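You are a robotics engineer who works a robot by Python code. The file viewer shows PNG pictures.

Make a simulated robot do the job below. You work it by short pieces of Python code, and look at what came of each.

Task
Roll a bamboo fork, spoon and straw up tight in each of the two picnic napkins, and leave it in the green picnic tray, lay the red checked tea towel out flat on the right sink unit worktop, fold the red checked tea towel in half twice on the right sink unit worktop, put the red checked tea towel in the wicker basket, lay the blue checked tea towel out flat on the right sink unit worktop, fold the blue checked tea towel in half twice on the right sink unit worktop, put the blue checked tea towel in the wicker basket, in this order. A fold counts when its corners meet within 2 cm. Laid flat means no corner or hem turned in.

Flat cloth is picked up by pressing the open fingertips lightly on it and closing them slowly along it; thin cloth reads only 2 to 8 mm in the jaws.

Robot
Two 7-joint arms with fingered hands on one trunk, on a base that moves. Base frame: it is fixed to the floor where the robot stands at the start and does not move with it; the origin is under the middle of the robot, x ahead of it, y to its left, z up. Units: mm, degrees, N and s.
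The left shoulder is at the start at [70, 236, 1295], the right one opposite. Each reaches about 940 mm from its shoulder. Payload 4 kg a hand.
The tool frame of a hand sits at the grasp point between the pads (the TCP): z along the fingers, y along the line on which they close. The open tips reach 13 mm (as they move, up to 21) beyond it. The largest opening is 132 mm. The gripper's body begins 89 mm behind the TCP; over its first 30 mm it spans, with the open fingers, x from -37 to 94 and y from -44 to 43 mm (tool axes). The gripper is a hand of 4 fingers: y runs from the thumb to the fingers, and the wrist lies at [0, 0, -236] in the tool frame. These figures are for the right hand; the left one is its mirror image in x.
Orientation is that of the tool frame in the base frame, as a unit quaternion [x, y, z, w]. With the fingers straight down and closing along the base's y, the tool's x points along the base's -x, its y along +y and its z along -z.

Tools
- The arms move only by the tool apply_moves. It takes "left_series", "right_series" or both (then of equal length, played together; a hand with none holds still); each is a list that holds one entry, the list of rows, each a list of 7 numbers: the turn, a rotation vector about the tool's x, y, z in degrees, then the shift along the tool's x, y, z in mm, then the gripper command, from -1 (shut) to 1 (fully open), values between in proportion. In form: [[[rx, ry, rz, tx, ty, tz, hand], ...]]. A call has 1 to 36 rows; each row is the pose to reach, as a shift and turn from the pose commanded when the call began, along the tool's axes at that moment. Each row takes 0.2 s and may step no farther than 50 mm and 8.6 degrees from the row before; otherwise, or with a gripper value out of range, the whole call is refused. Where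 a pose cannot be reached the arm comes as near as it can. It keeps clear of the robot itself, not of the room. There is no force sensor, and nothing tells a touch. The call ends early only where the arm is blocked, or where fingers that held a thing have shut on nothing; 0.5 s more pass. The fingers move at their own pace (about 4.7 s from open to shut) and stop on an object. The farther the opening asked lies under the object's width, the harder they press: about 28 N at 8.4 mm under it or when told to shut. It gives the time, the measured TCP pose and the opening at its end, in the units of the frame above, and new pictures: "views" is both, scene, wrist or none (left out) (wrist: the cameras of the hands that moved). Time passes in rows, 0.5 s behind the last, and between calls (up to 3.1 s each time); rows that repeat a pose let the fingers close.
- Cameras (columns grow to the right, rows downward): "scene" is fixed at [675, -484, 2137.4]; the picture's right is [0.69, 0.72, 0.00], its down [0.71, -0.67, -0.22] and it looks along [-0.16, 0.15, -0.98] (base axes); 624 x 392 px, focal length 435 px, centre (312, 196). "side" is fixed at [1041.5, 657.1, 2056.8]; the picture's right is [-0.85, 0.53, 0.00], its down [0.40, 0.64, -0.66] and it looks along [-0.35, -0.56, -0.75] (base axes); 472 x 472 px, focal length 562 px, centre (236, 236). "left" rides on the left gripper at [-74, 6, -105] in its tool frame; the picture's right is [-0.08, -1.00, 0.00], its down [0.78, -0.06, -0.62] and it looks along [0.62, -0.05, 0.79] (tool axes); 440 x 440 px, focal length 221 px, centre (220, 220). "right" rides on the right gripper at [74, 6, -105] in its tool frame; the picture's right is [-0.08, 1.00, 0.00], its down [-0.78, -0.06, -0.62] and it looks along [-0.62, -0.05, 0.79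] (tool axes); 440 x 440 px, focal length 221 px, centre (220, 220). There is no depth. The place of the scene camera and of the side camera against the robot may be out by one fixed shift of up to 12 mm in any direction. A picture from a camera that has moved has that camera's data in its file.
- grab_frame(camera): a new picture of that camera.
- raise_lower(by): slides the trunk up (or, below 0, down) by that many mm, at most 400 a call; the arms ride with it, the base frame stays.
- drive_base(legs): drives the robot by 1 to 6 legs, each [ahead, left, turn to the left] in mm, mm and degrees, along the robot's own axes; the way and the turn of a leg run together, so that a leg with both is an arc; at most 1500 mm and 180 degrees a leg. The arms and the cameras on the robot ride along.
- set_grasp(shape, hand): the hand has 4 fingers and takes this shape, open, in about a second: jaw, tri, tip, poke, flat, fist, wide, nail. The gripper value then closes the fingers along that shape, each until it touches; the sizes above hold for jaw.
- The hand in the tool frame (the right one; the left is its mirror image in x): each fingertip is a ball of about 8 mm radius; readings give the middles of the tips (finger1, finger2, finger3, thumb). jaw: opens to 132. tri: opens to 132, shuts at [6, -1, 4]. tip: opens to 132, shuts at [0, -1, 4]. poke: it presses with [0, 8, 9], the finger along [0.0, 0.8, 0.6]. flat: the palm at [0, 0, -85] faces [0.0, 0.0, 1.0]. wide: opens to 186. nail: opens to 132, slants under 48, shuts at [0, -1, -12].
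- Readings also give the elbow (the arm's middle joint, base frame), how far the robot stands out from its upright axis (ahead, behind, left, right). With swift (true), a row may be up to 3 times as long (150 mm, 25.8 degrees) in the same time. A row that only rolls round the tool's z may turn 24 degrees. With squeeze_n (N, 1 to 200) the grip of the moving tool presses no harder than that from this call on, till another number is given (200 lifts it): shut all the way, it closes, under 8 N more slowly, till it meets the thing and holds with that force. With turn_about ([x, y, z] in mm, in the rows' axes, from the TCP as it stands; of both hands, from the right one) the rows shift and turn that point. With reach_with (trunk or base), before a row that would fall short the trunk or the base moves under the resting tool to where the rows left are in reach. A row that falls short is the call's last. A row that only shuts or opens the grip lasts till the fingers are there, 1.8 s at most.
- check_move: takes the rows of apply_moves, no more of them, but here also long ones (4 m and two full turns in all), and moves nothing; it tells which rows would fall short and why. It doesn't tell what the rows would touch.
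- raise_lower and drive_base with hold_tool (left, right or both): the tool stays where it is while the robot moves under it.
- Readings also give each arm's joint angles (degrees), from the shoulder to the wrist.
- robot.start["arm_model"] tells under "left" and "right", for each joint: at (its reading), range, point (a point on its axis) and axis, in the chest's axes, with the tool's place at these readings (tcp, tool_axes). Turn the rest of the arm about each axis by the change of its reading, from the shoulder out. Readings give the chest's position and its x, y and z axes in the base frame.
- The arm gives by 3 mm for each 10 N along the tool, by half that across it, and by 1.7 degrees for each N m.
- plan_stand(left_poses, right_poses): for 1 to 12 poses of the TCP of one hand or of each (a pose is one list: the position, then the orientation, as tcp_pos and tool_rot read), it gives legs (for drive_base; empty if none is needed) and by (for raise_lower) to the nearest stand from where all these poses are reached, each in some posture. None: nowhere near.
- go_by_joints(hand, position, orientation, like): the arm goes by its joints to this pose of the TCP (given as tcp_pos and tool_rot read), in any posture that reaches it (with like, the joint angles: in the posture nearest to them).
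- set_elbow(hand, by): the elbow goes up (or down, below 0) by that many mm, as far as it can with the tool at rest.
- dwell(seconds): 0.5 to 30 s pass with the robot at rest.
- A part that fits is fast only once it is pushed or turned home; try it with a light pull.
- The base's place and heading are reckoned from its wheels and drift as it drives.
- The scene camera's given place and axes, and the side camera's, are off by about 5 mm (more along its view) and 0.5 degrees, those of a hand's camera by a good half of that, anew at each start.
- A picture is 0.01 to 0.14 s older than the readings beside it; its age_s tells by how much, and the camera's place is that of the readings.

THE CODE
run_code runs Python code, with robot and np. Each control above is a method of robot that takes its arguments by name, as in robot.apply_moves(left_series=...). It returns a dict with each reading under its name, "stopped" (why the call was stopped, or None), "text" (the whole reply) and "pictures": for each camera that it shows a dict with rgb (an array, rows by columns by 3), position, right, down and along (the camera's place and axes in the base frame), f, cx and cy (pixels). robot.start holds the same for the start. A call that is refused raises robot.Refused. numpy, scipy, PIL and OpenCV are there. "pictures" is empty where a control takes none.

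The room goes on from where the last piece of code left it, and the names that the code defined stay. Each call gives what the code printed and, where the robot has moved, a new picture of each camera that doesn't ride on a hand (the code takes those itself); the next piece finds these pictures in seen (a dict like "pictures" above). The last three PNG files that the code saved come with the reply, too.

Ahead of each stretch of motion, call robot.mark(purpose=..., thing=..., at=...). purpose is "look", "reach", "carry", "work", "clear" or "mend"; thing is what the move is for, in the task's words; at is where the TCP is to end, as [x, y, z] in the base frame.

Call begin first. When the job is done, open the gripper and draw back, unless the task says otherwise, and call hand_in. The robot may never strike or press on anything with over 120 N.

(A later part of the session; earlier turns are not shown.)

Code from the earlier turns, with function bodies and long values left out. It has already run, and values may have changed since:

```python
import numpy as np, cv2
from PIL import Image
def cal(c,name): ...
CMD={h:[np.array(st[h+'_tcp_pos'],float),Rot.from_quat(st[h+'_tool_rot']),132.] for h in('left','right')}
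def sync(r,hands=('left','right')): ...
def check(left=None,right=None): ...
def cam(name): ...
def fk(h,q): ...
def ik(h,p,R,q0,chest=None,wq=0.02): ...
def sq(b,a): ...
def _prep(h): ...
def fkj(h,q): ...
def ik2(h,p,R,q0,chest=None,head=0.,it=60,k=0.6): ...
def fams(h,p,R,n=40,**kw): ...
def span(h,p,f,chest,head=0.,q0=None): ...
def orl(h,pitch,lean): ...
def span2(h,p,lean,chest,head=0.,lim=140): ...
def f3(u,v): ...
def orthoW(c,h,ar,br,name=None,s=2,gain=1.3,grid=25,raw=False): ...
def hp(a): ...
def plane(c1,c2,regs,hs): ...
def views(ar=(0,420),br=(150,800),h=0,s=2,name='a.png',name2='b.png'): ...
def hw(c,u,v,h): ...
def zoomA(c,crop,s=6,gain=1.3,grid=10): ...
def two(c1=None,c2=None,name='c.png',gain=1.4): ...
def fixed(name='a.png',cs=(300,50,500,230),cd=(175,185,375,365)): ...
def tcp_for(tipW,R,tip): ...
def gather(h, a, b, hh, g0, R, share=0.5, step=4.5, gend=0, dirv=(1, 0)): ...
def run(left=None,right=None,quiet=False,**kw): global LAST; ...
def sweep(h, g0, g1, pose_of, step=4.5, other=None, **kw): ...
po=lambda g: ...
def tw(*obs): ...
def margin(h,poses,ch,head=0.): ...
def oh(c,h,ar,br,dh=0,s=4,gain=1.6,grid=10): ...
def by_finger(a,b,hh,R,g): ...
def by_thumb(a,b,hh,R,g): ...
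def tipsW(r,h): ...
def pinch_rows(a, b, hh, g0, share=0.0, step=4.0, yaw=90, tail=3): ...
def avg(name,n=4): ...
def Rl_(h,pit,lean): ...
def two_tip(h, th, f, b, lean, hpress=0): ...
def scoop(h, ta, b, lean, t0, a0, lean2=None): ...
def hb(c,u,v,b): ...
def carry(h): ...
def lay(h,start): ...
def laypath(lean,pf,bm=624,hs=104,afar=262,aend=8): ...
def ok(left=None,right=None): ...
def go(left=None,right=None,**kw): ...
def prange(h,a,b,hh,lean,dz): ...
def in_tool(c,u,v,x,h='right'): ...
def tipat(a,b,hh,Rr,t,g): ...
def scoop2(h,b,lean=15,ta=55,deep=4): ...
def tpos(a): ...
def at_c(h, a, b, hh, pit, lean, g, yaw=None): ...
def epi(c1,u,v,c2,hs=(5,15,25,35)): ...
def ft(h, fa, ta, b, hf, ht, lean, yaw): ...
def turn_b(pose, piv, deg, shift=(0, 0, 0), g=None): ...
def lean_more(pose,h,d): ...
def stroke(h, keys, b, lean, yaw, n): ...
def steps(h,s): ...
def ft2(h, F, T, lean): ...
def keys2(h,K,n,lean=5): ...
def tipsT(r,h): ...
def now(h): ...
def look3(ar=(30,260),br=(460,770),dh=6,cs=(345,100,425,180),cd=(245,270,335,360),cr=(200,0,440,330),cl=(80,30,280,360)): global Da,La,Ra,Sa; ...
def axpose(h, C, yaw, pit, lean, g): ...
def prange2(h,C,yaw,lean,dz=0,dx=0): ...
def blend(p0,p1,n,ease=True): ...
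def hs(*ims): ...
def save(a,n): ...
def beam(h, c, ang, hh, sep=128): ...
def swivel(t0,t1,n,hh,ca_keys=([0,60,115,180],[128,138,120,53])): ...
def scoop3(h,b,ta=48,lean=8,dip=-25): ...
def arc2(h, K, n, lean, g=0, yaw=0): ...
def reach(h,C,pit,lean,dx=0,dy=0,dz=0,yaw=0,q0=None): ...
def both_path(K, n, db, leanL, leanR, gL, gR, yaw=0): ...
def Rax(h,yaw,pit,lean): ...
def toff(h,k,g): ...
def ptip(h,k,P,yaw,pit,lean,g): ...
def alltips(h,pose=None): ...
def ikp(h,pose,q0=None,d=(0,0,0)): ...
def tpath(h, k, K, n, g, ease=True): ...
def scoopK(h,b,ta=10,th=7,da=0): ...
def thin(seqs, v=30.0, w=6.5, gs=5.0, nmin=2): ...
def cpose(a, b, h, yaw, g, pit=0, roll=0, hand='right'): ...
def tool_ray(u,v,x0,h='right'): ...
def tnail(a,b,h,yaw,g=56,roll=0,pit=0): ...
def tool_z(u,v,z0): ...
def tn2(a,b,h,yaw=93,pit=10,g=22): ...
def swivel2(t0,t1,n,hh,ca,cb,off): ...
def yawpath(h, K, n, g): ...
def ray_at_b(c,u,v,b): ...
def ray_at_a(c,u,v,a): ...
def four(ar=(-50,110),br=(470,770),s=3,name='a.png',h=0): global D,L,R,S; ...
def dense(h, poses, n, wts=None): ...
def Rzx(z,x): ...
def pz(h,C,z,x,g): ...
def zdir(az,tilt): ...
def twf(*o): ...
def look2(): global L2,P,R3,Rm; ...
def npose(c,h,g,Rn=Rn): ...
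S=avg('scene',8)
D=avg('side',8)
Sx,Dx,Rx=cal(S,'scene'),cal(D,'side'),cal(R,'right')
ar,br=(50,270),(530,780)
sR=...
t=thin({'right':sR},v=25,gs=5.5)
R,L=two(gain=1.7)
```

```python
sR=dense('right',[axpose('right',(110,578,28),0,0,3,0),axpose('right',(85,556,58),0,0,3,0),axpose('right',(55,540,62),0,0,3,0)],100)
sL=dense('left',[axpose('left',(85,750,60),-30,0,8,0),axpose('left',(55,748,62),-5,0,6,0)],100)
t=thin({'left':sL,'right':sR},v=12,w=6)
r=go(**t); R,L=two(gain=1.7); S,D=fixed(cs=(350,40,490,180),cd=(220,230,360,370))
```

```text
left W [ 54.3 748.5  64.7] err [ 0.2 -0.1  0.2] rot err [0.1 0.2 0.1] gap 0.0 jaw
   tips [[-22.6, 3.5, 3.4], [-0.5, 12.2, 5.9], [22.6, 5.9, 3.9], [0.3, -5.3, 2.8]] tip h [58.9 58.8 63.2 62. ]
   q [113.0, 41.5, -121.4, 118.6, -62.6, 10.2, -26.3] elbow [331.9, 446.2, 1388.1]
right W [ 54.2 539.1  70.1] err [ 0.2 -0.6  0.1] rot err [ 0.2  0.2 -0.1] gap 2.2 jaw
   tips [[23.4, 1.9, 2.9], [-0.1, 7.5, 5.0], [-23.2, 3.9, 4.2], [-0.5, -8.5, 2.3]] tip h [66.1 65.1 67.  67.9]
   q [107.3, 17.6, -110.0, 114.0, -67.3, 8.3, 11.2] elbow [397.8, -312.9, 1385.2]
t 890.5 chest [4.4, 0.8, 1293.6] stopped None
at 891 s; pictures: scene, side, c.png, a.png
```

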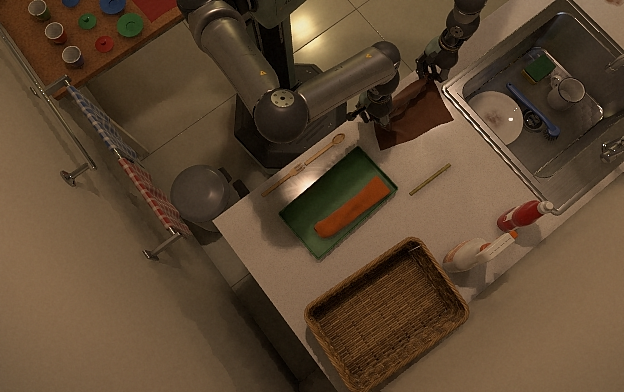

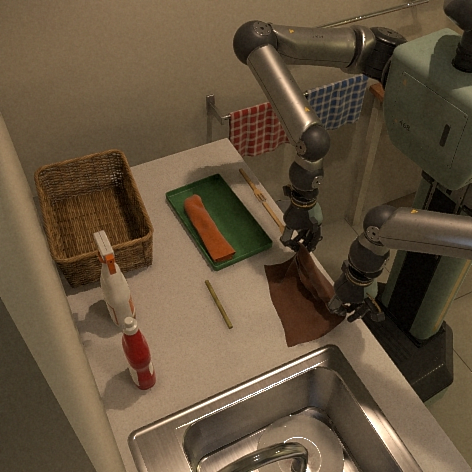

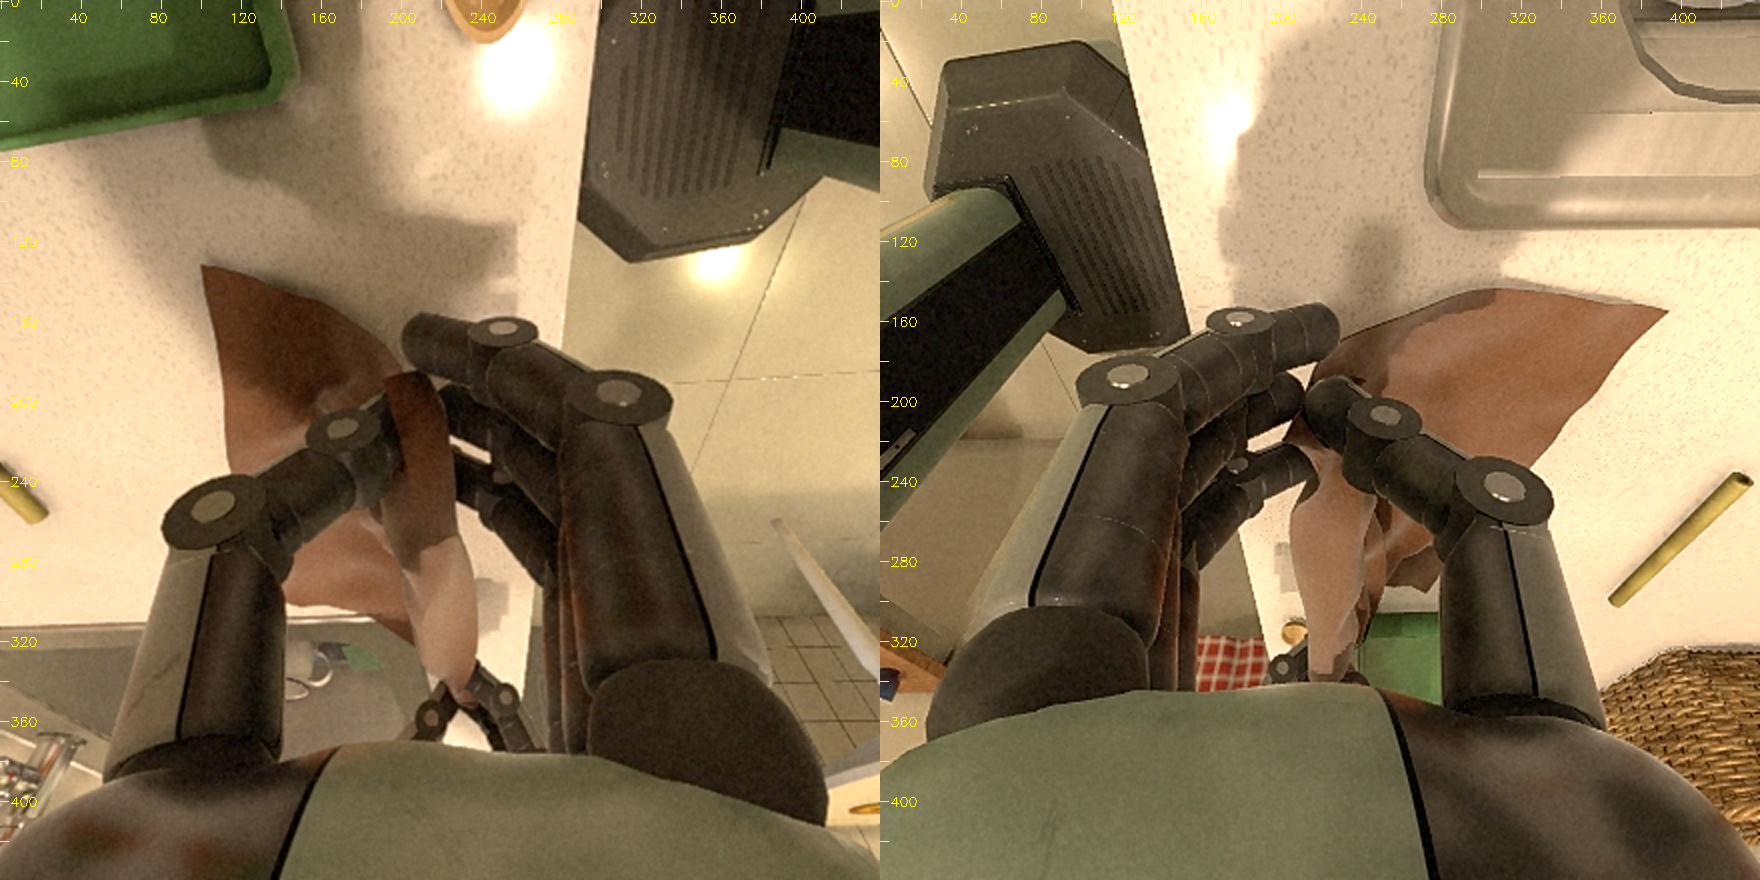

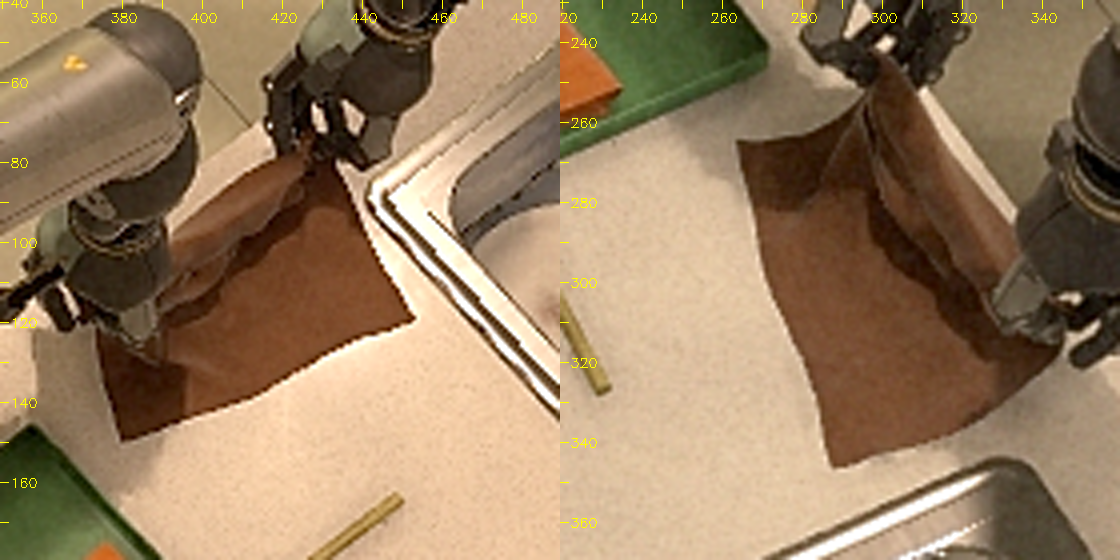

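```python
S=avg('scene',8); D=avg('side',8); R=avg('right',6); L=avg('left',6)
Image.fromarray(np.hstack([zoomA(S,(370,65,460,155),10,2.2),zoomA(D,(265,240,355,330),10,2.2)])).save('a.png')
Image.fromarray(np.hstack([zoomA(R,(160,240,260,360),8,2.0),zoomA(L,(190,225,290,345),8,2.0)])).save('b.png')
```

```text
at 891 s; pictures: a.png, b.png
```

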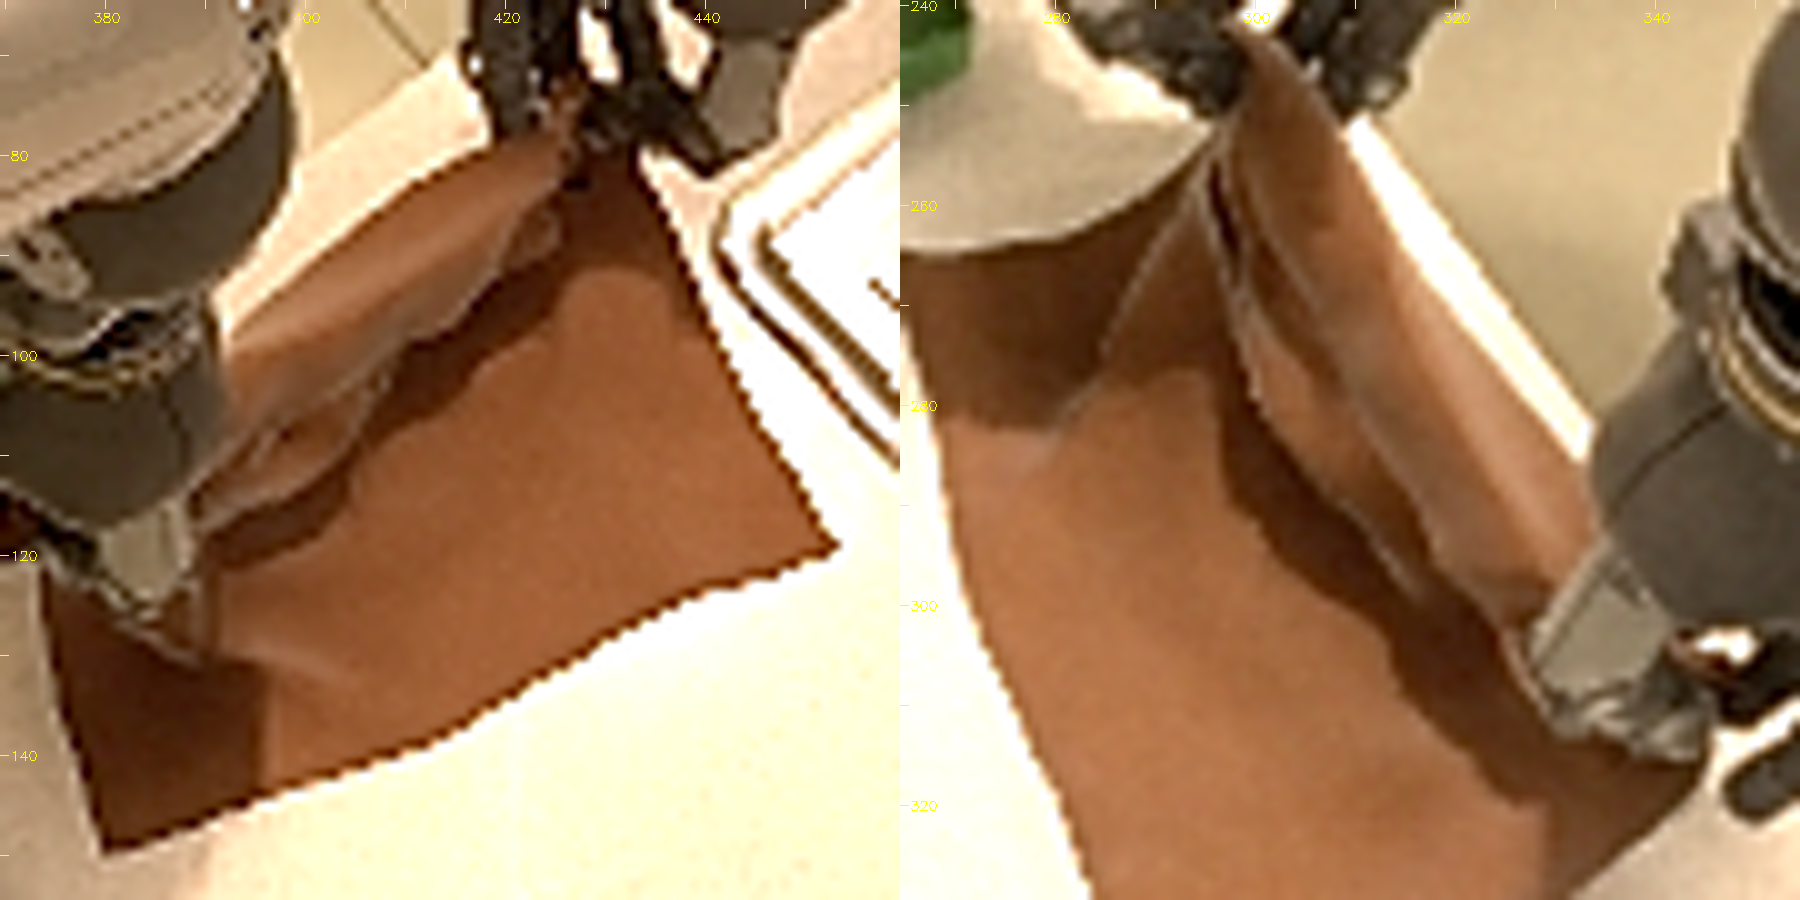

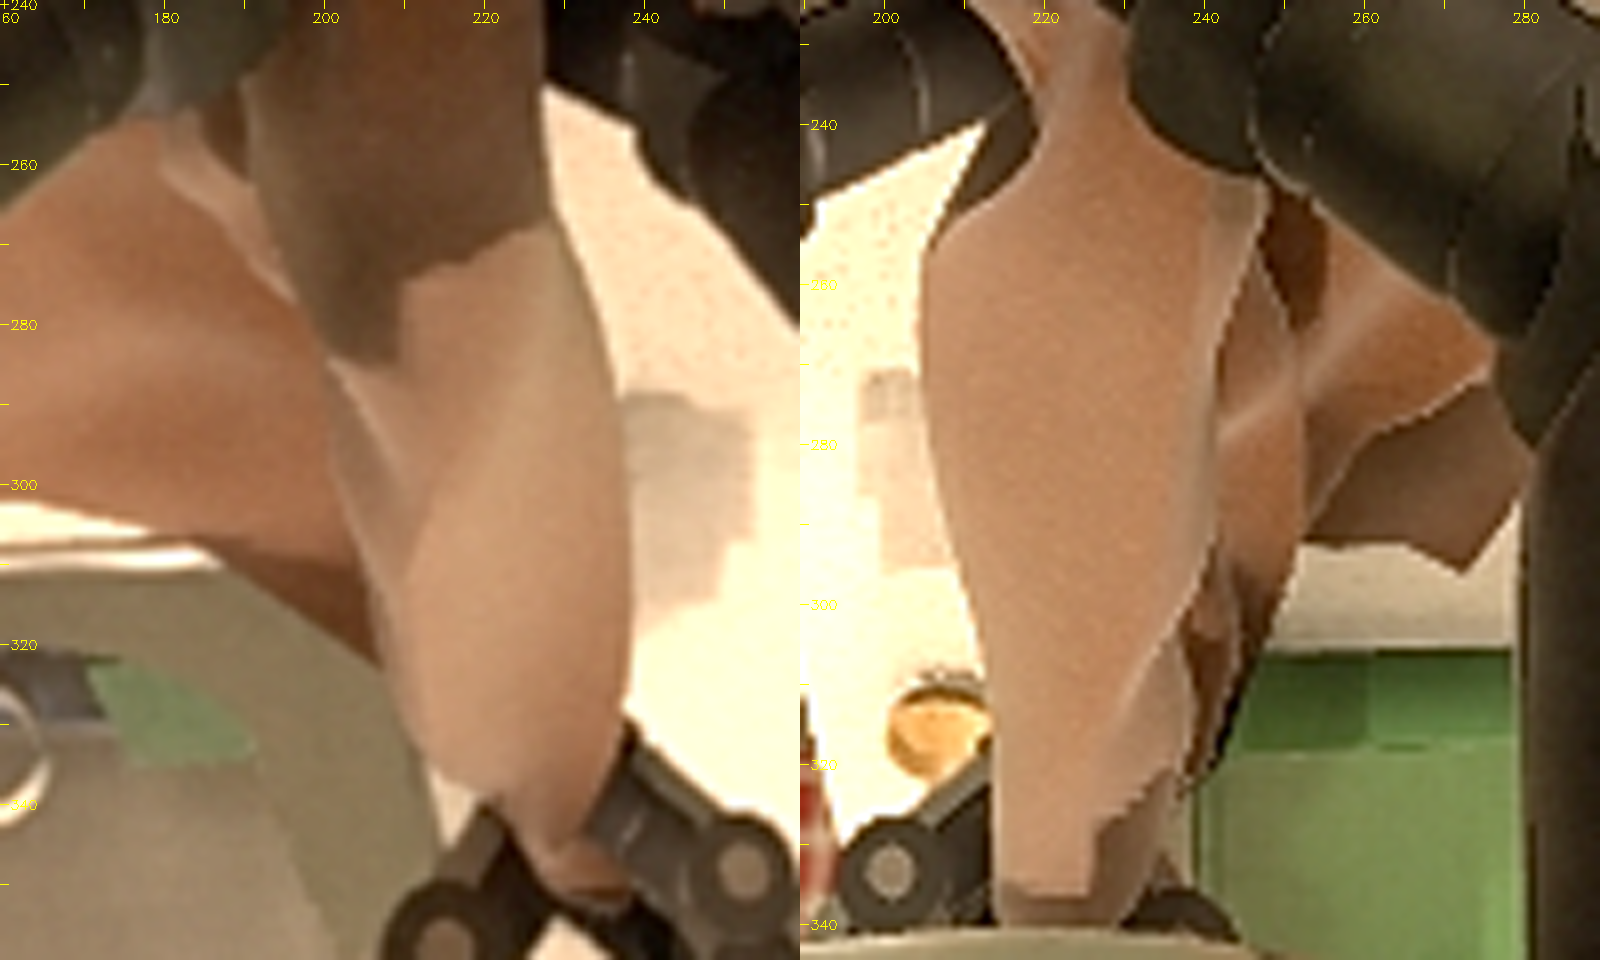

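```python
Sx=cal(S,'scene'); print([hw(Sx,*p,1) for p in((380,149.5),(412,138),(453,119))])
sL=dense('left',[axpose('left',(52,748,34),0,0,6,0),axpose('left',(50,748,28),0,0,6,26),axpose('left',(62,742,62),0,0,6,30),axpose('left',(120,680,70),0,0,5,14),axpose('left',(136,634,32),0,0,3,6)],240,wts=[2,3,2,4,3])
sR=dense('right',[axpose('right',(52,538,48),0,0,4,0),axpose('right',(48,534,46),0,0,6,0),axpose('right',(42,526,46),0,0,10,0)],240,wts=[2,5,7])
t=thin({'left':sL,'right':sR},v=20,w=6,gs=5.5)
robot.mark(purpose='mend',thing='brown picnic napkin',at=list(map(float,sL[-1][0])))
r=go(**t); R,L=two(gain=1.7); S,D=fixed(cs=(350,40,490,180),cd=(220,230,360,370))
```

```text
[array([133.7, 514.7,   1. ]), array([164.9, 612.5,   1. ]), array([195.1, 748.6,   1. ])]
left W [135.4 633.3  34.7] err [ 0.4 -1.   0.2] rot err [-0.   0.2  0.1] gap 6.6 jaw
   tips [[-23.1, 11.1, 5.0], [-0.6, 10.4, 5.9], [22.7, 11.3, 5.4], [-0.3, -10.6, 3.1]] tip h [28.4 28.8 30.6 31.6]
   q [105.6, 16.4, -118.8, 95.9, -61.2, 13.1, -16.6] elbow [403.0, 307.0, 1370.9]
right W [ 41.6 524.3  53.7] err [ 0.6 -0.9 -0.2] rot err [ 0.1  0.1 -0.1] gap 2.2 jaw
   tips [[23.4, 1.9, 2.9], [-0.1, 7.5, 5.0], [-23.2, 3.9, 4.2], [-0.5, -8.5, 2.3]] tip h [46.8 48.8 53.5 51.5]
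   q [104.1, 26.3, -110.6, 120.8, -61.7, 1.9, 9.0] elbow [386.9, -362.8, 1362.0]
t 895.0 chest [5.2, -0.1, 1293.7] stopped None
at 895 s; pictures: scene, side, c.png, a.png
```

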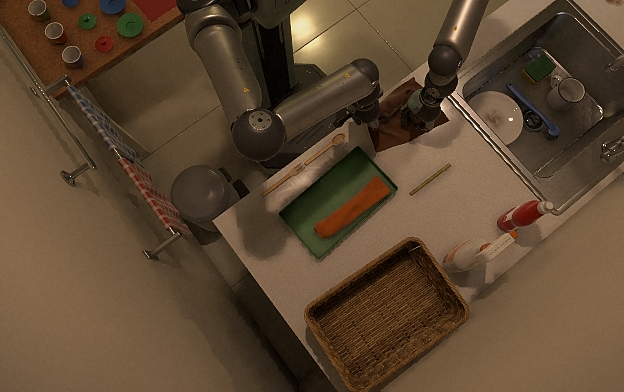

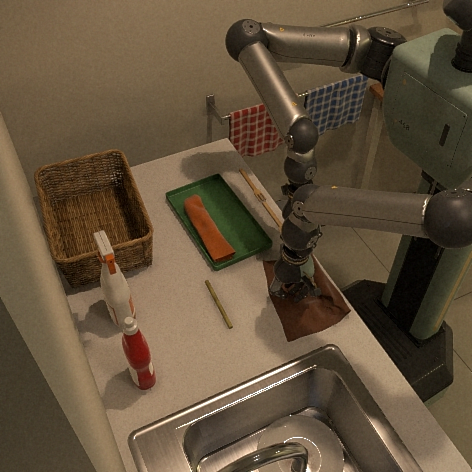

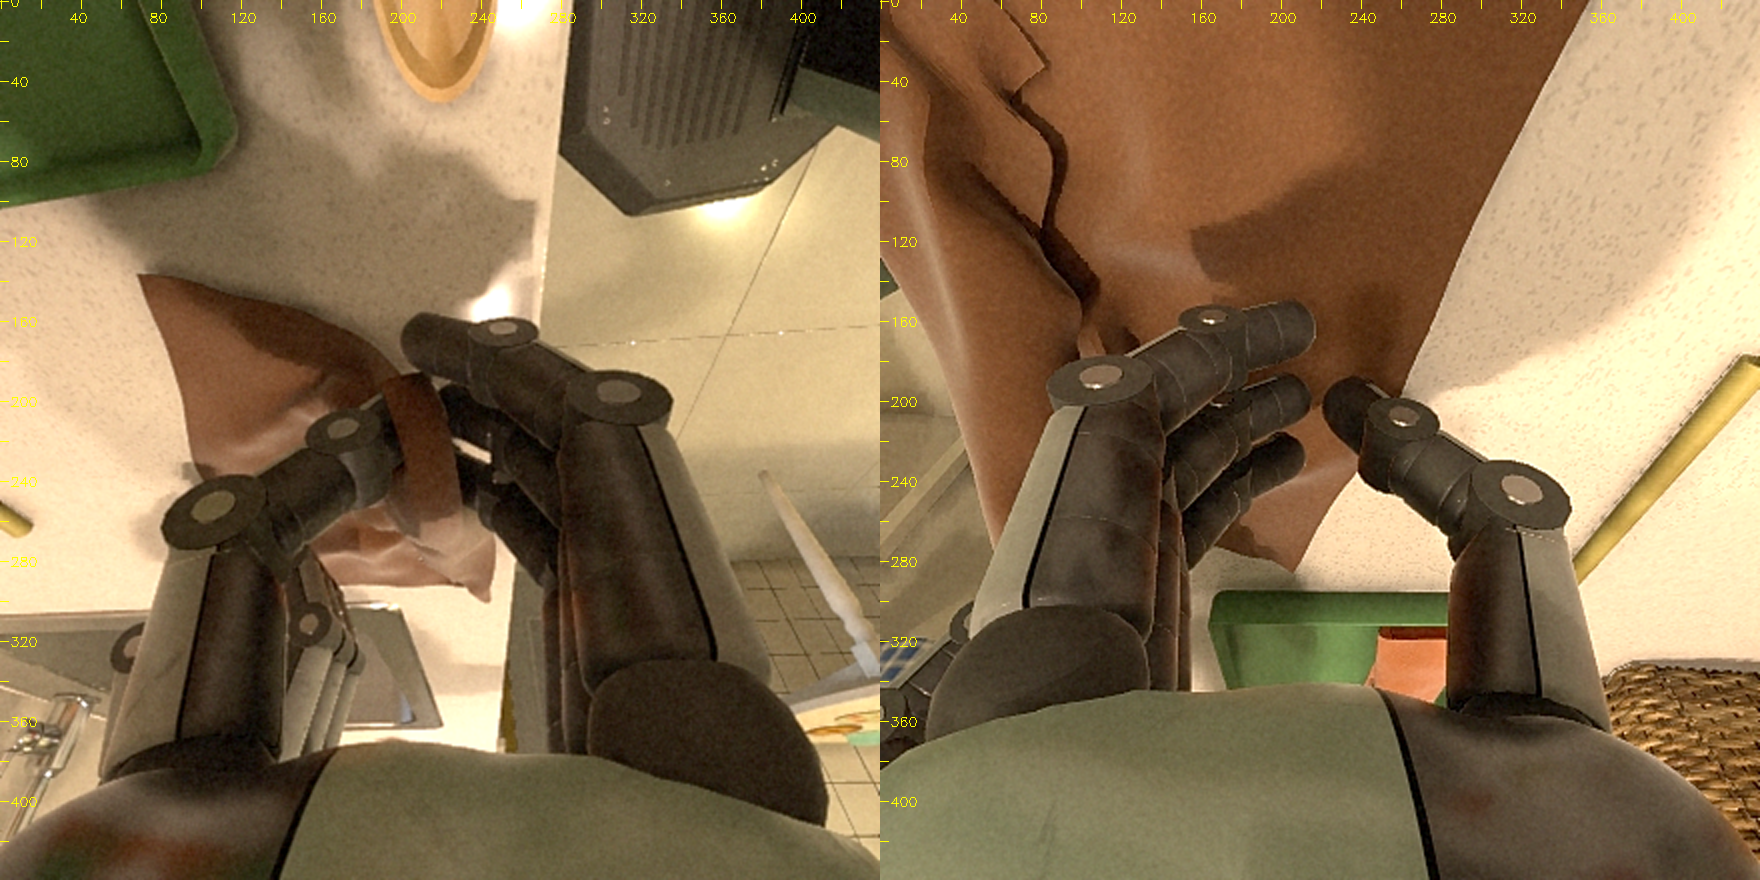

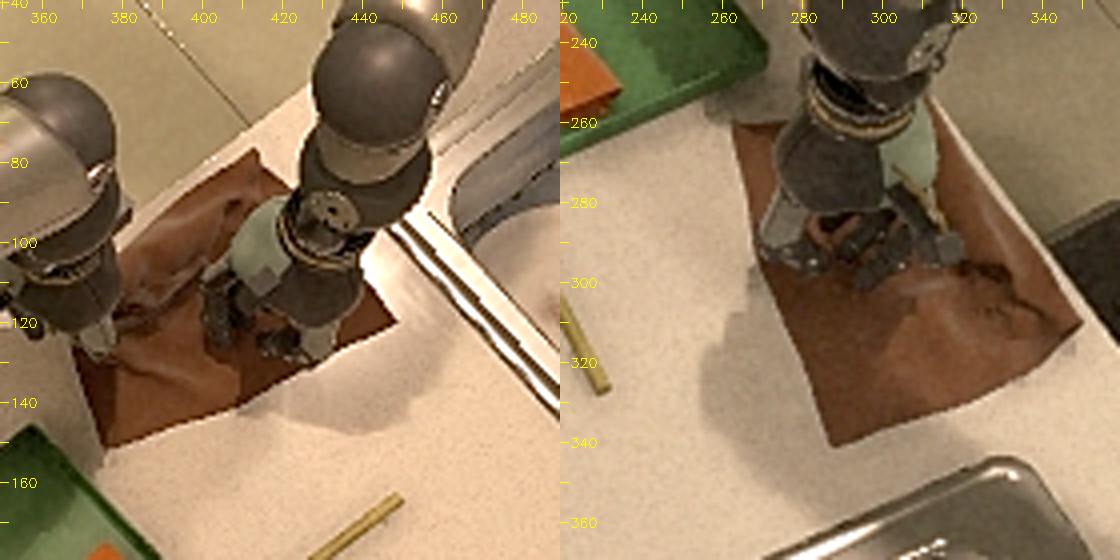

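```python
sL=[axpose('left',(135,632,h),0,0,0,6) for h in(20,11,7,5.6)]+[axpose('left',(a,632+(a-135)*0.05,5.6),0,0,0,6) for a in(140,150,162,175,188,198,204)]
pr=tuple(CMD['right']); sR=[pr]*4+blend(pr,axpose('right',(22,522,42),0,0,10,0),7)
r=go(left=sL,right=sR); R,L=two(gain=1.7); S,D=fixed(cs=(350,40,490,180),cd=(220,230,360,370))
```

```text
left W [202.4 633.1  12.7] err [-0.6 -2.4  4.6] rot err [ 0.2 -0.1  0.2] gap 6.6 jaw
   tips [[-23.1, 11.1, 5.0], [0.2, 11.2, 6.5], [22.7, 11.3, 5.4], [-0.3, -13.1, 3.9]] tip h [7.7 6.2 7.2 8.9]
   q [101.8, 6.5, -122.9, 75.1, -62.0, 18.8, -25.9] elbow [414.0, 248.9, 1349.0]
right W [ 21.1 520.8  49.4] err [ 0.1 -0.4 -0.5] rot err [0.2 0.1 0. ] gap 2.2 jaw
   tips [[23.4, 1.9, 2.9], [-0.1, 7.5, 5.0], [-23.4, 3.3, 3.9], [-0.5, -8.5, 2.3]] tip h [42.5 44.5 49.6 47.2]
   q [104.2, 26.4, -111.3, 124.4, -61.0, -0.2, 11.9] elbow [387.0, -363.9, 1362.8]
t 897.7 chest [3.9, -0.6, 1293.9] stopped None
at 899 s; pictures: scene, side, c.png, a.png
```

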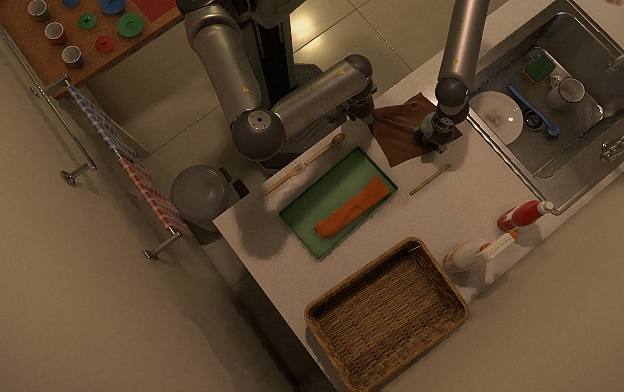

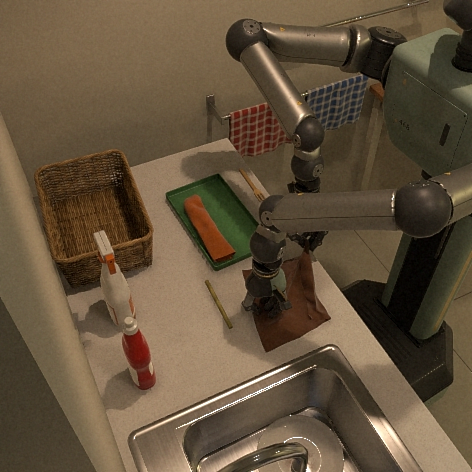

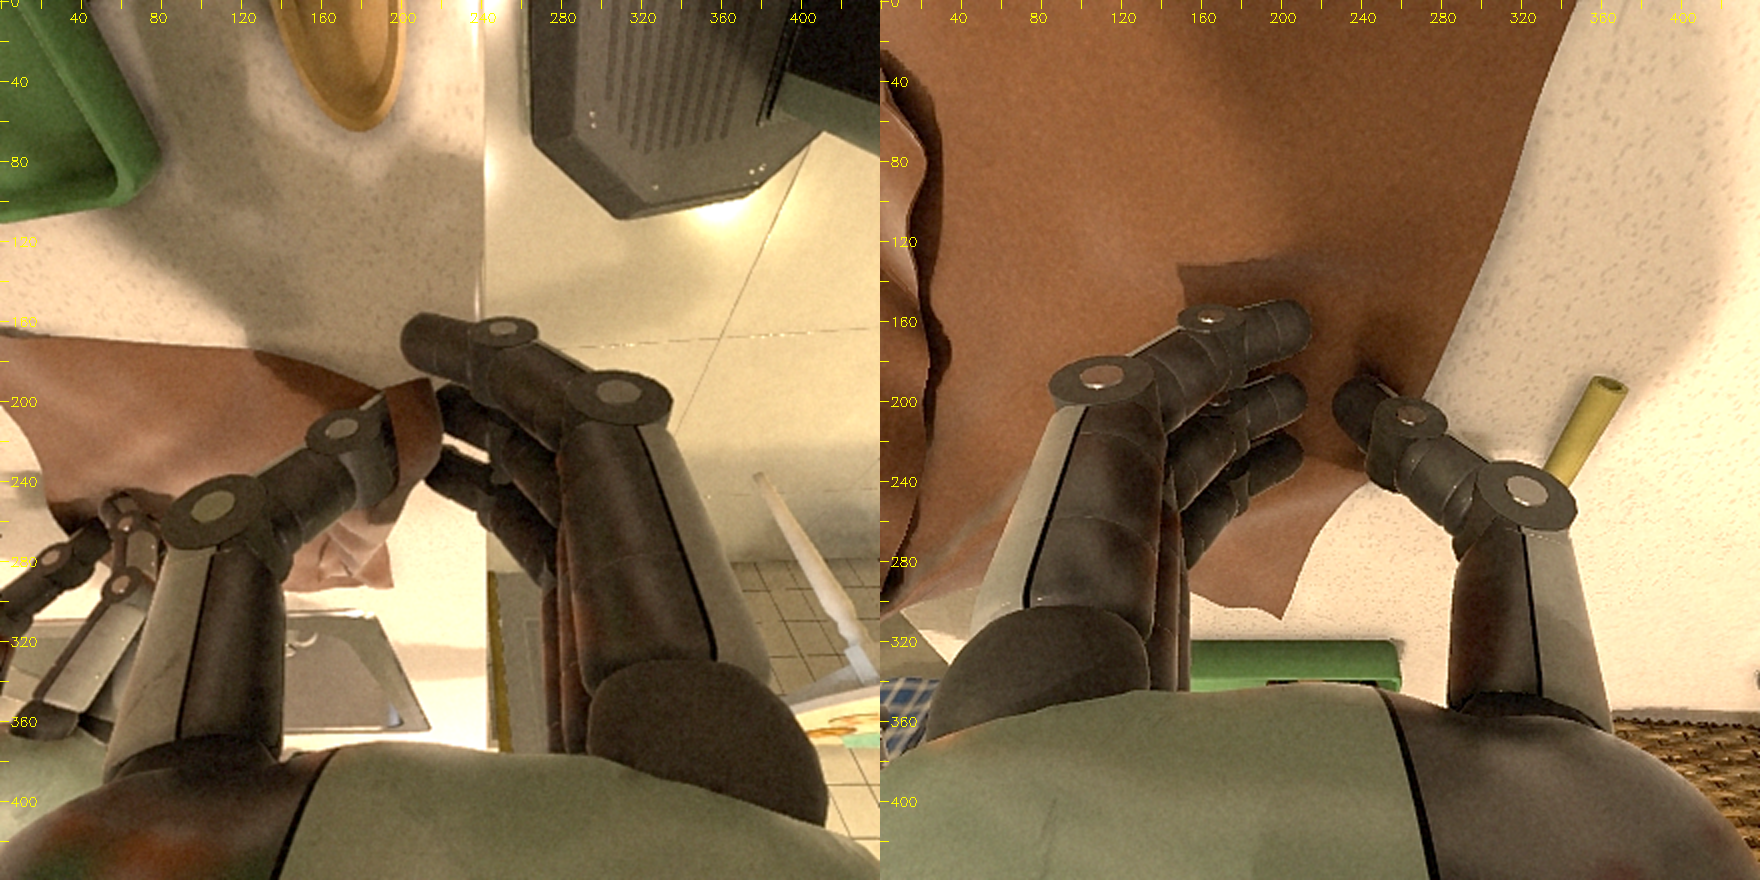

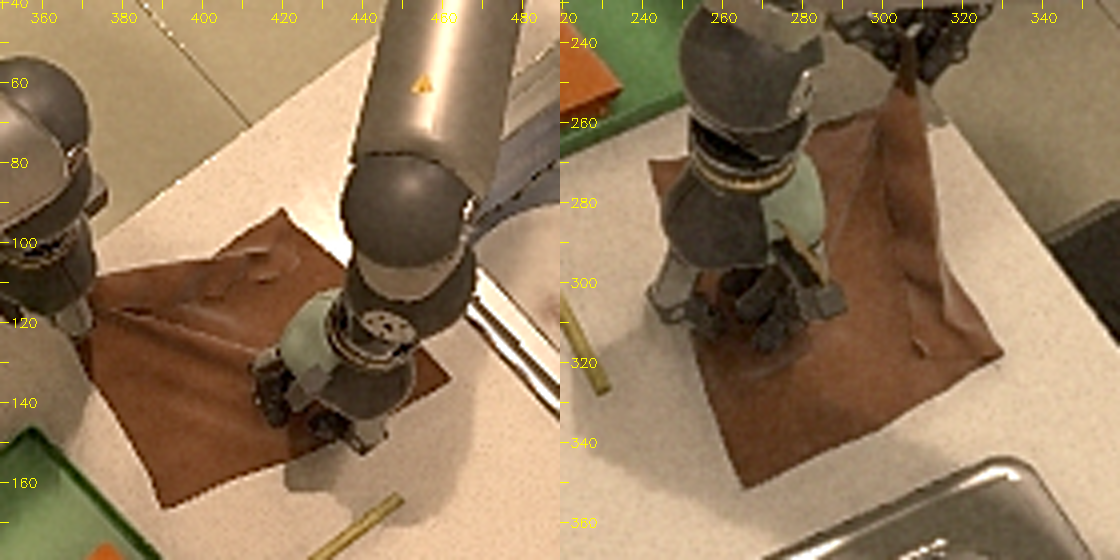

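```python
S=avg('scene',8); D=avg('side',8); R=avg('right',6); L=avg('left',6)
Image.fromarray(np.hstack([zoomA(S,(365,80,445,140),13,2.0),zoomA(D,(280,240,340,340),8,2.0)[:780]])).save('a.png')
Sx,Dx=cal(S,'scene'),cal(D,'side'); ar,br=(0,260),(490,780)
Image.fromarray(np.hstack([orthoW(Sx,3,ar,br,s=3,gain=1.9,grid=20),orthoW(Dx,3,ar,br,s=3,gain=1.8,grid=20)])).save('b.png')
Image.fromarray(zoomA(R,(130,235,220,305),12,1.8)).save('c.png')
```

```text
at 905 s; pictures: a.png, b.png, c.png
```

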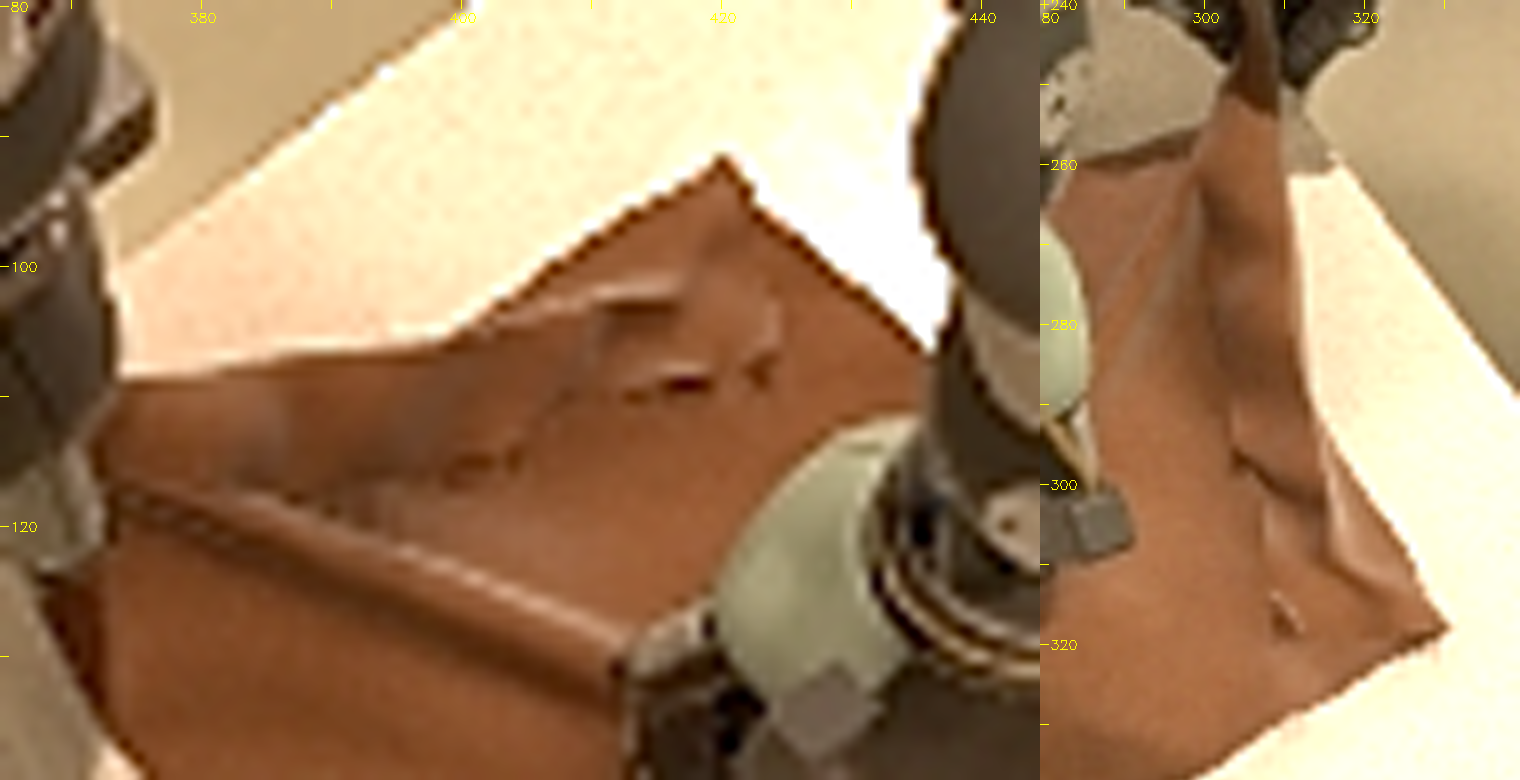

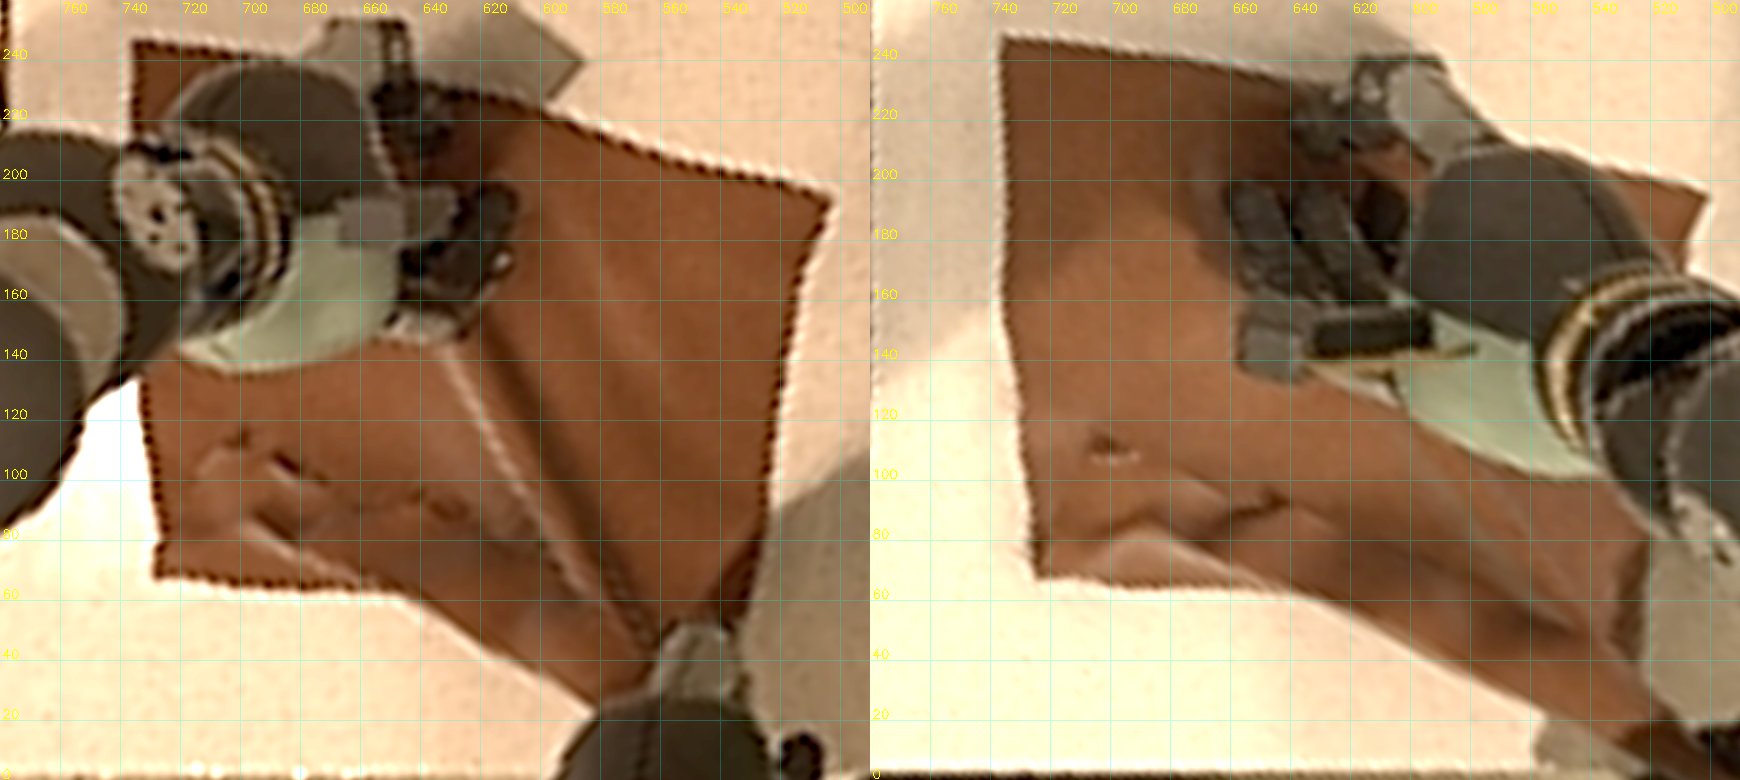

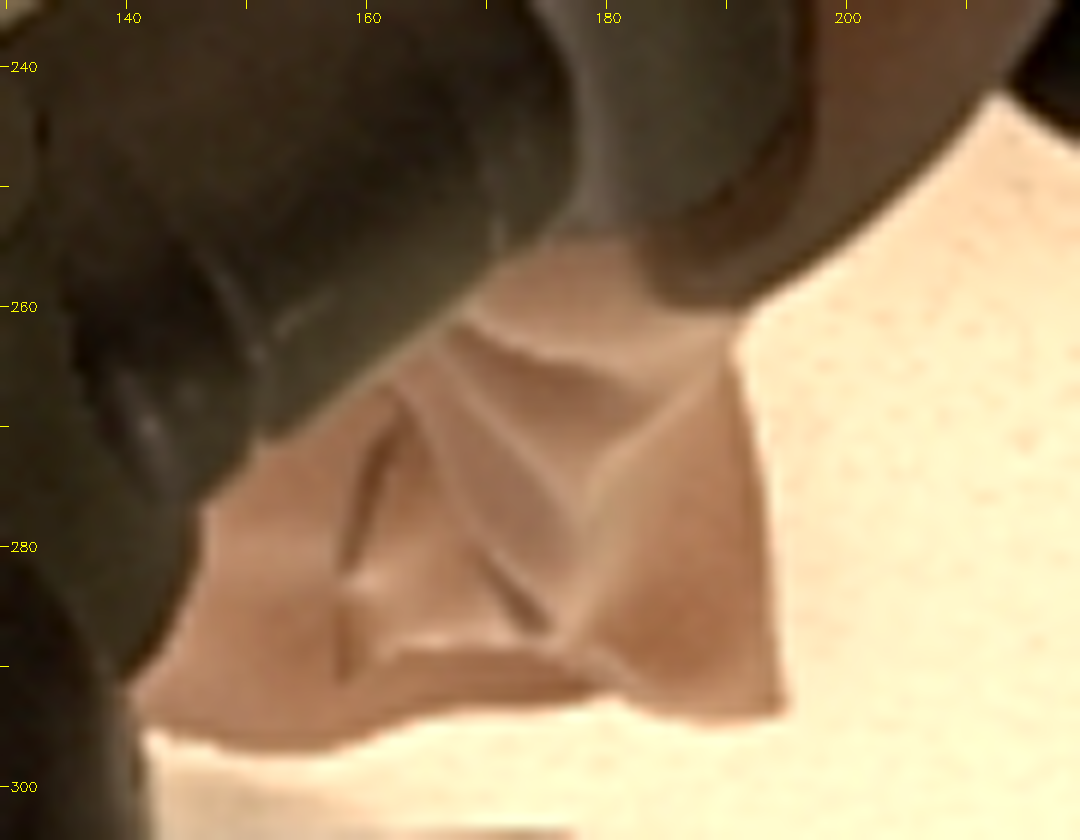

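```python
p1=ft2('left',(86,697,9.3),(130,697,11.0),0)
sL=dense('left',[axpose('left',(198,636,24),0,0,0,10),axpose('left',(140,680,42),0,0,0,24),ft2('left',(86,697,26),(130,697,28),0)],150,wts=[2,5,4])
sR=blend(CMD['right'],axpose('right',(26,524,40),0,0,8,0),150)
t=thin({'left':sL,'right':sR},v=22)
robot.mark(purpose='mend',thing='brown picnic napkin corner',at=list(map(float,p1[0])))
r=go(**t); R,L=two(gain=1.7)
Image.fromarray(oh(L,'left',(30,170),(600,770),dh=4,s=6,gain=1.8)).save('b.png')
```

```text
left W [106.8 696.5  29.7] err [-0.1 -0.5  0.2] rot err [0.3 0.1 0.1] gap 26.0 jaw
   tips [[-23.0, 20.9, 5.4], [-0.2, 21.3, 5.2], [22.7, 21.4, 5.3], [-0.2, -21.8, 3.9]] tip h [23.7 23.9 23.8 26.4]
   q [107.7, 24.6, -121.5, 106.0, -62.3, 7.4, -16.6] elbow [386.1, 356.0, 1376.9]
right W [ 25.6 523.4  47.3] err [ 0.6  0.  -0.7] rot err [0.1 0.2 0. ] gap 0.9 jaw
   tips [[23.4, 1.9, 2.9], [-0.1, 7.5, 5.0], [-23.4, 3.3, 3.9], [-0.2, -8.0, 2.1]] tip h [41.2 42.3 46.6 45.3]
   q [104.5, 24.1, -111.3, 122.5, -62.5, 1.1, 12.5] elbow [391.1, -351.2, 1365.1]
t 907.4 chest [4.8, 0.5, 1293.0] stopped None
at 908 s; pictures: scene, side, c.png, b.png
```

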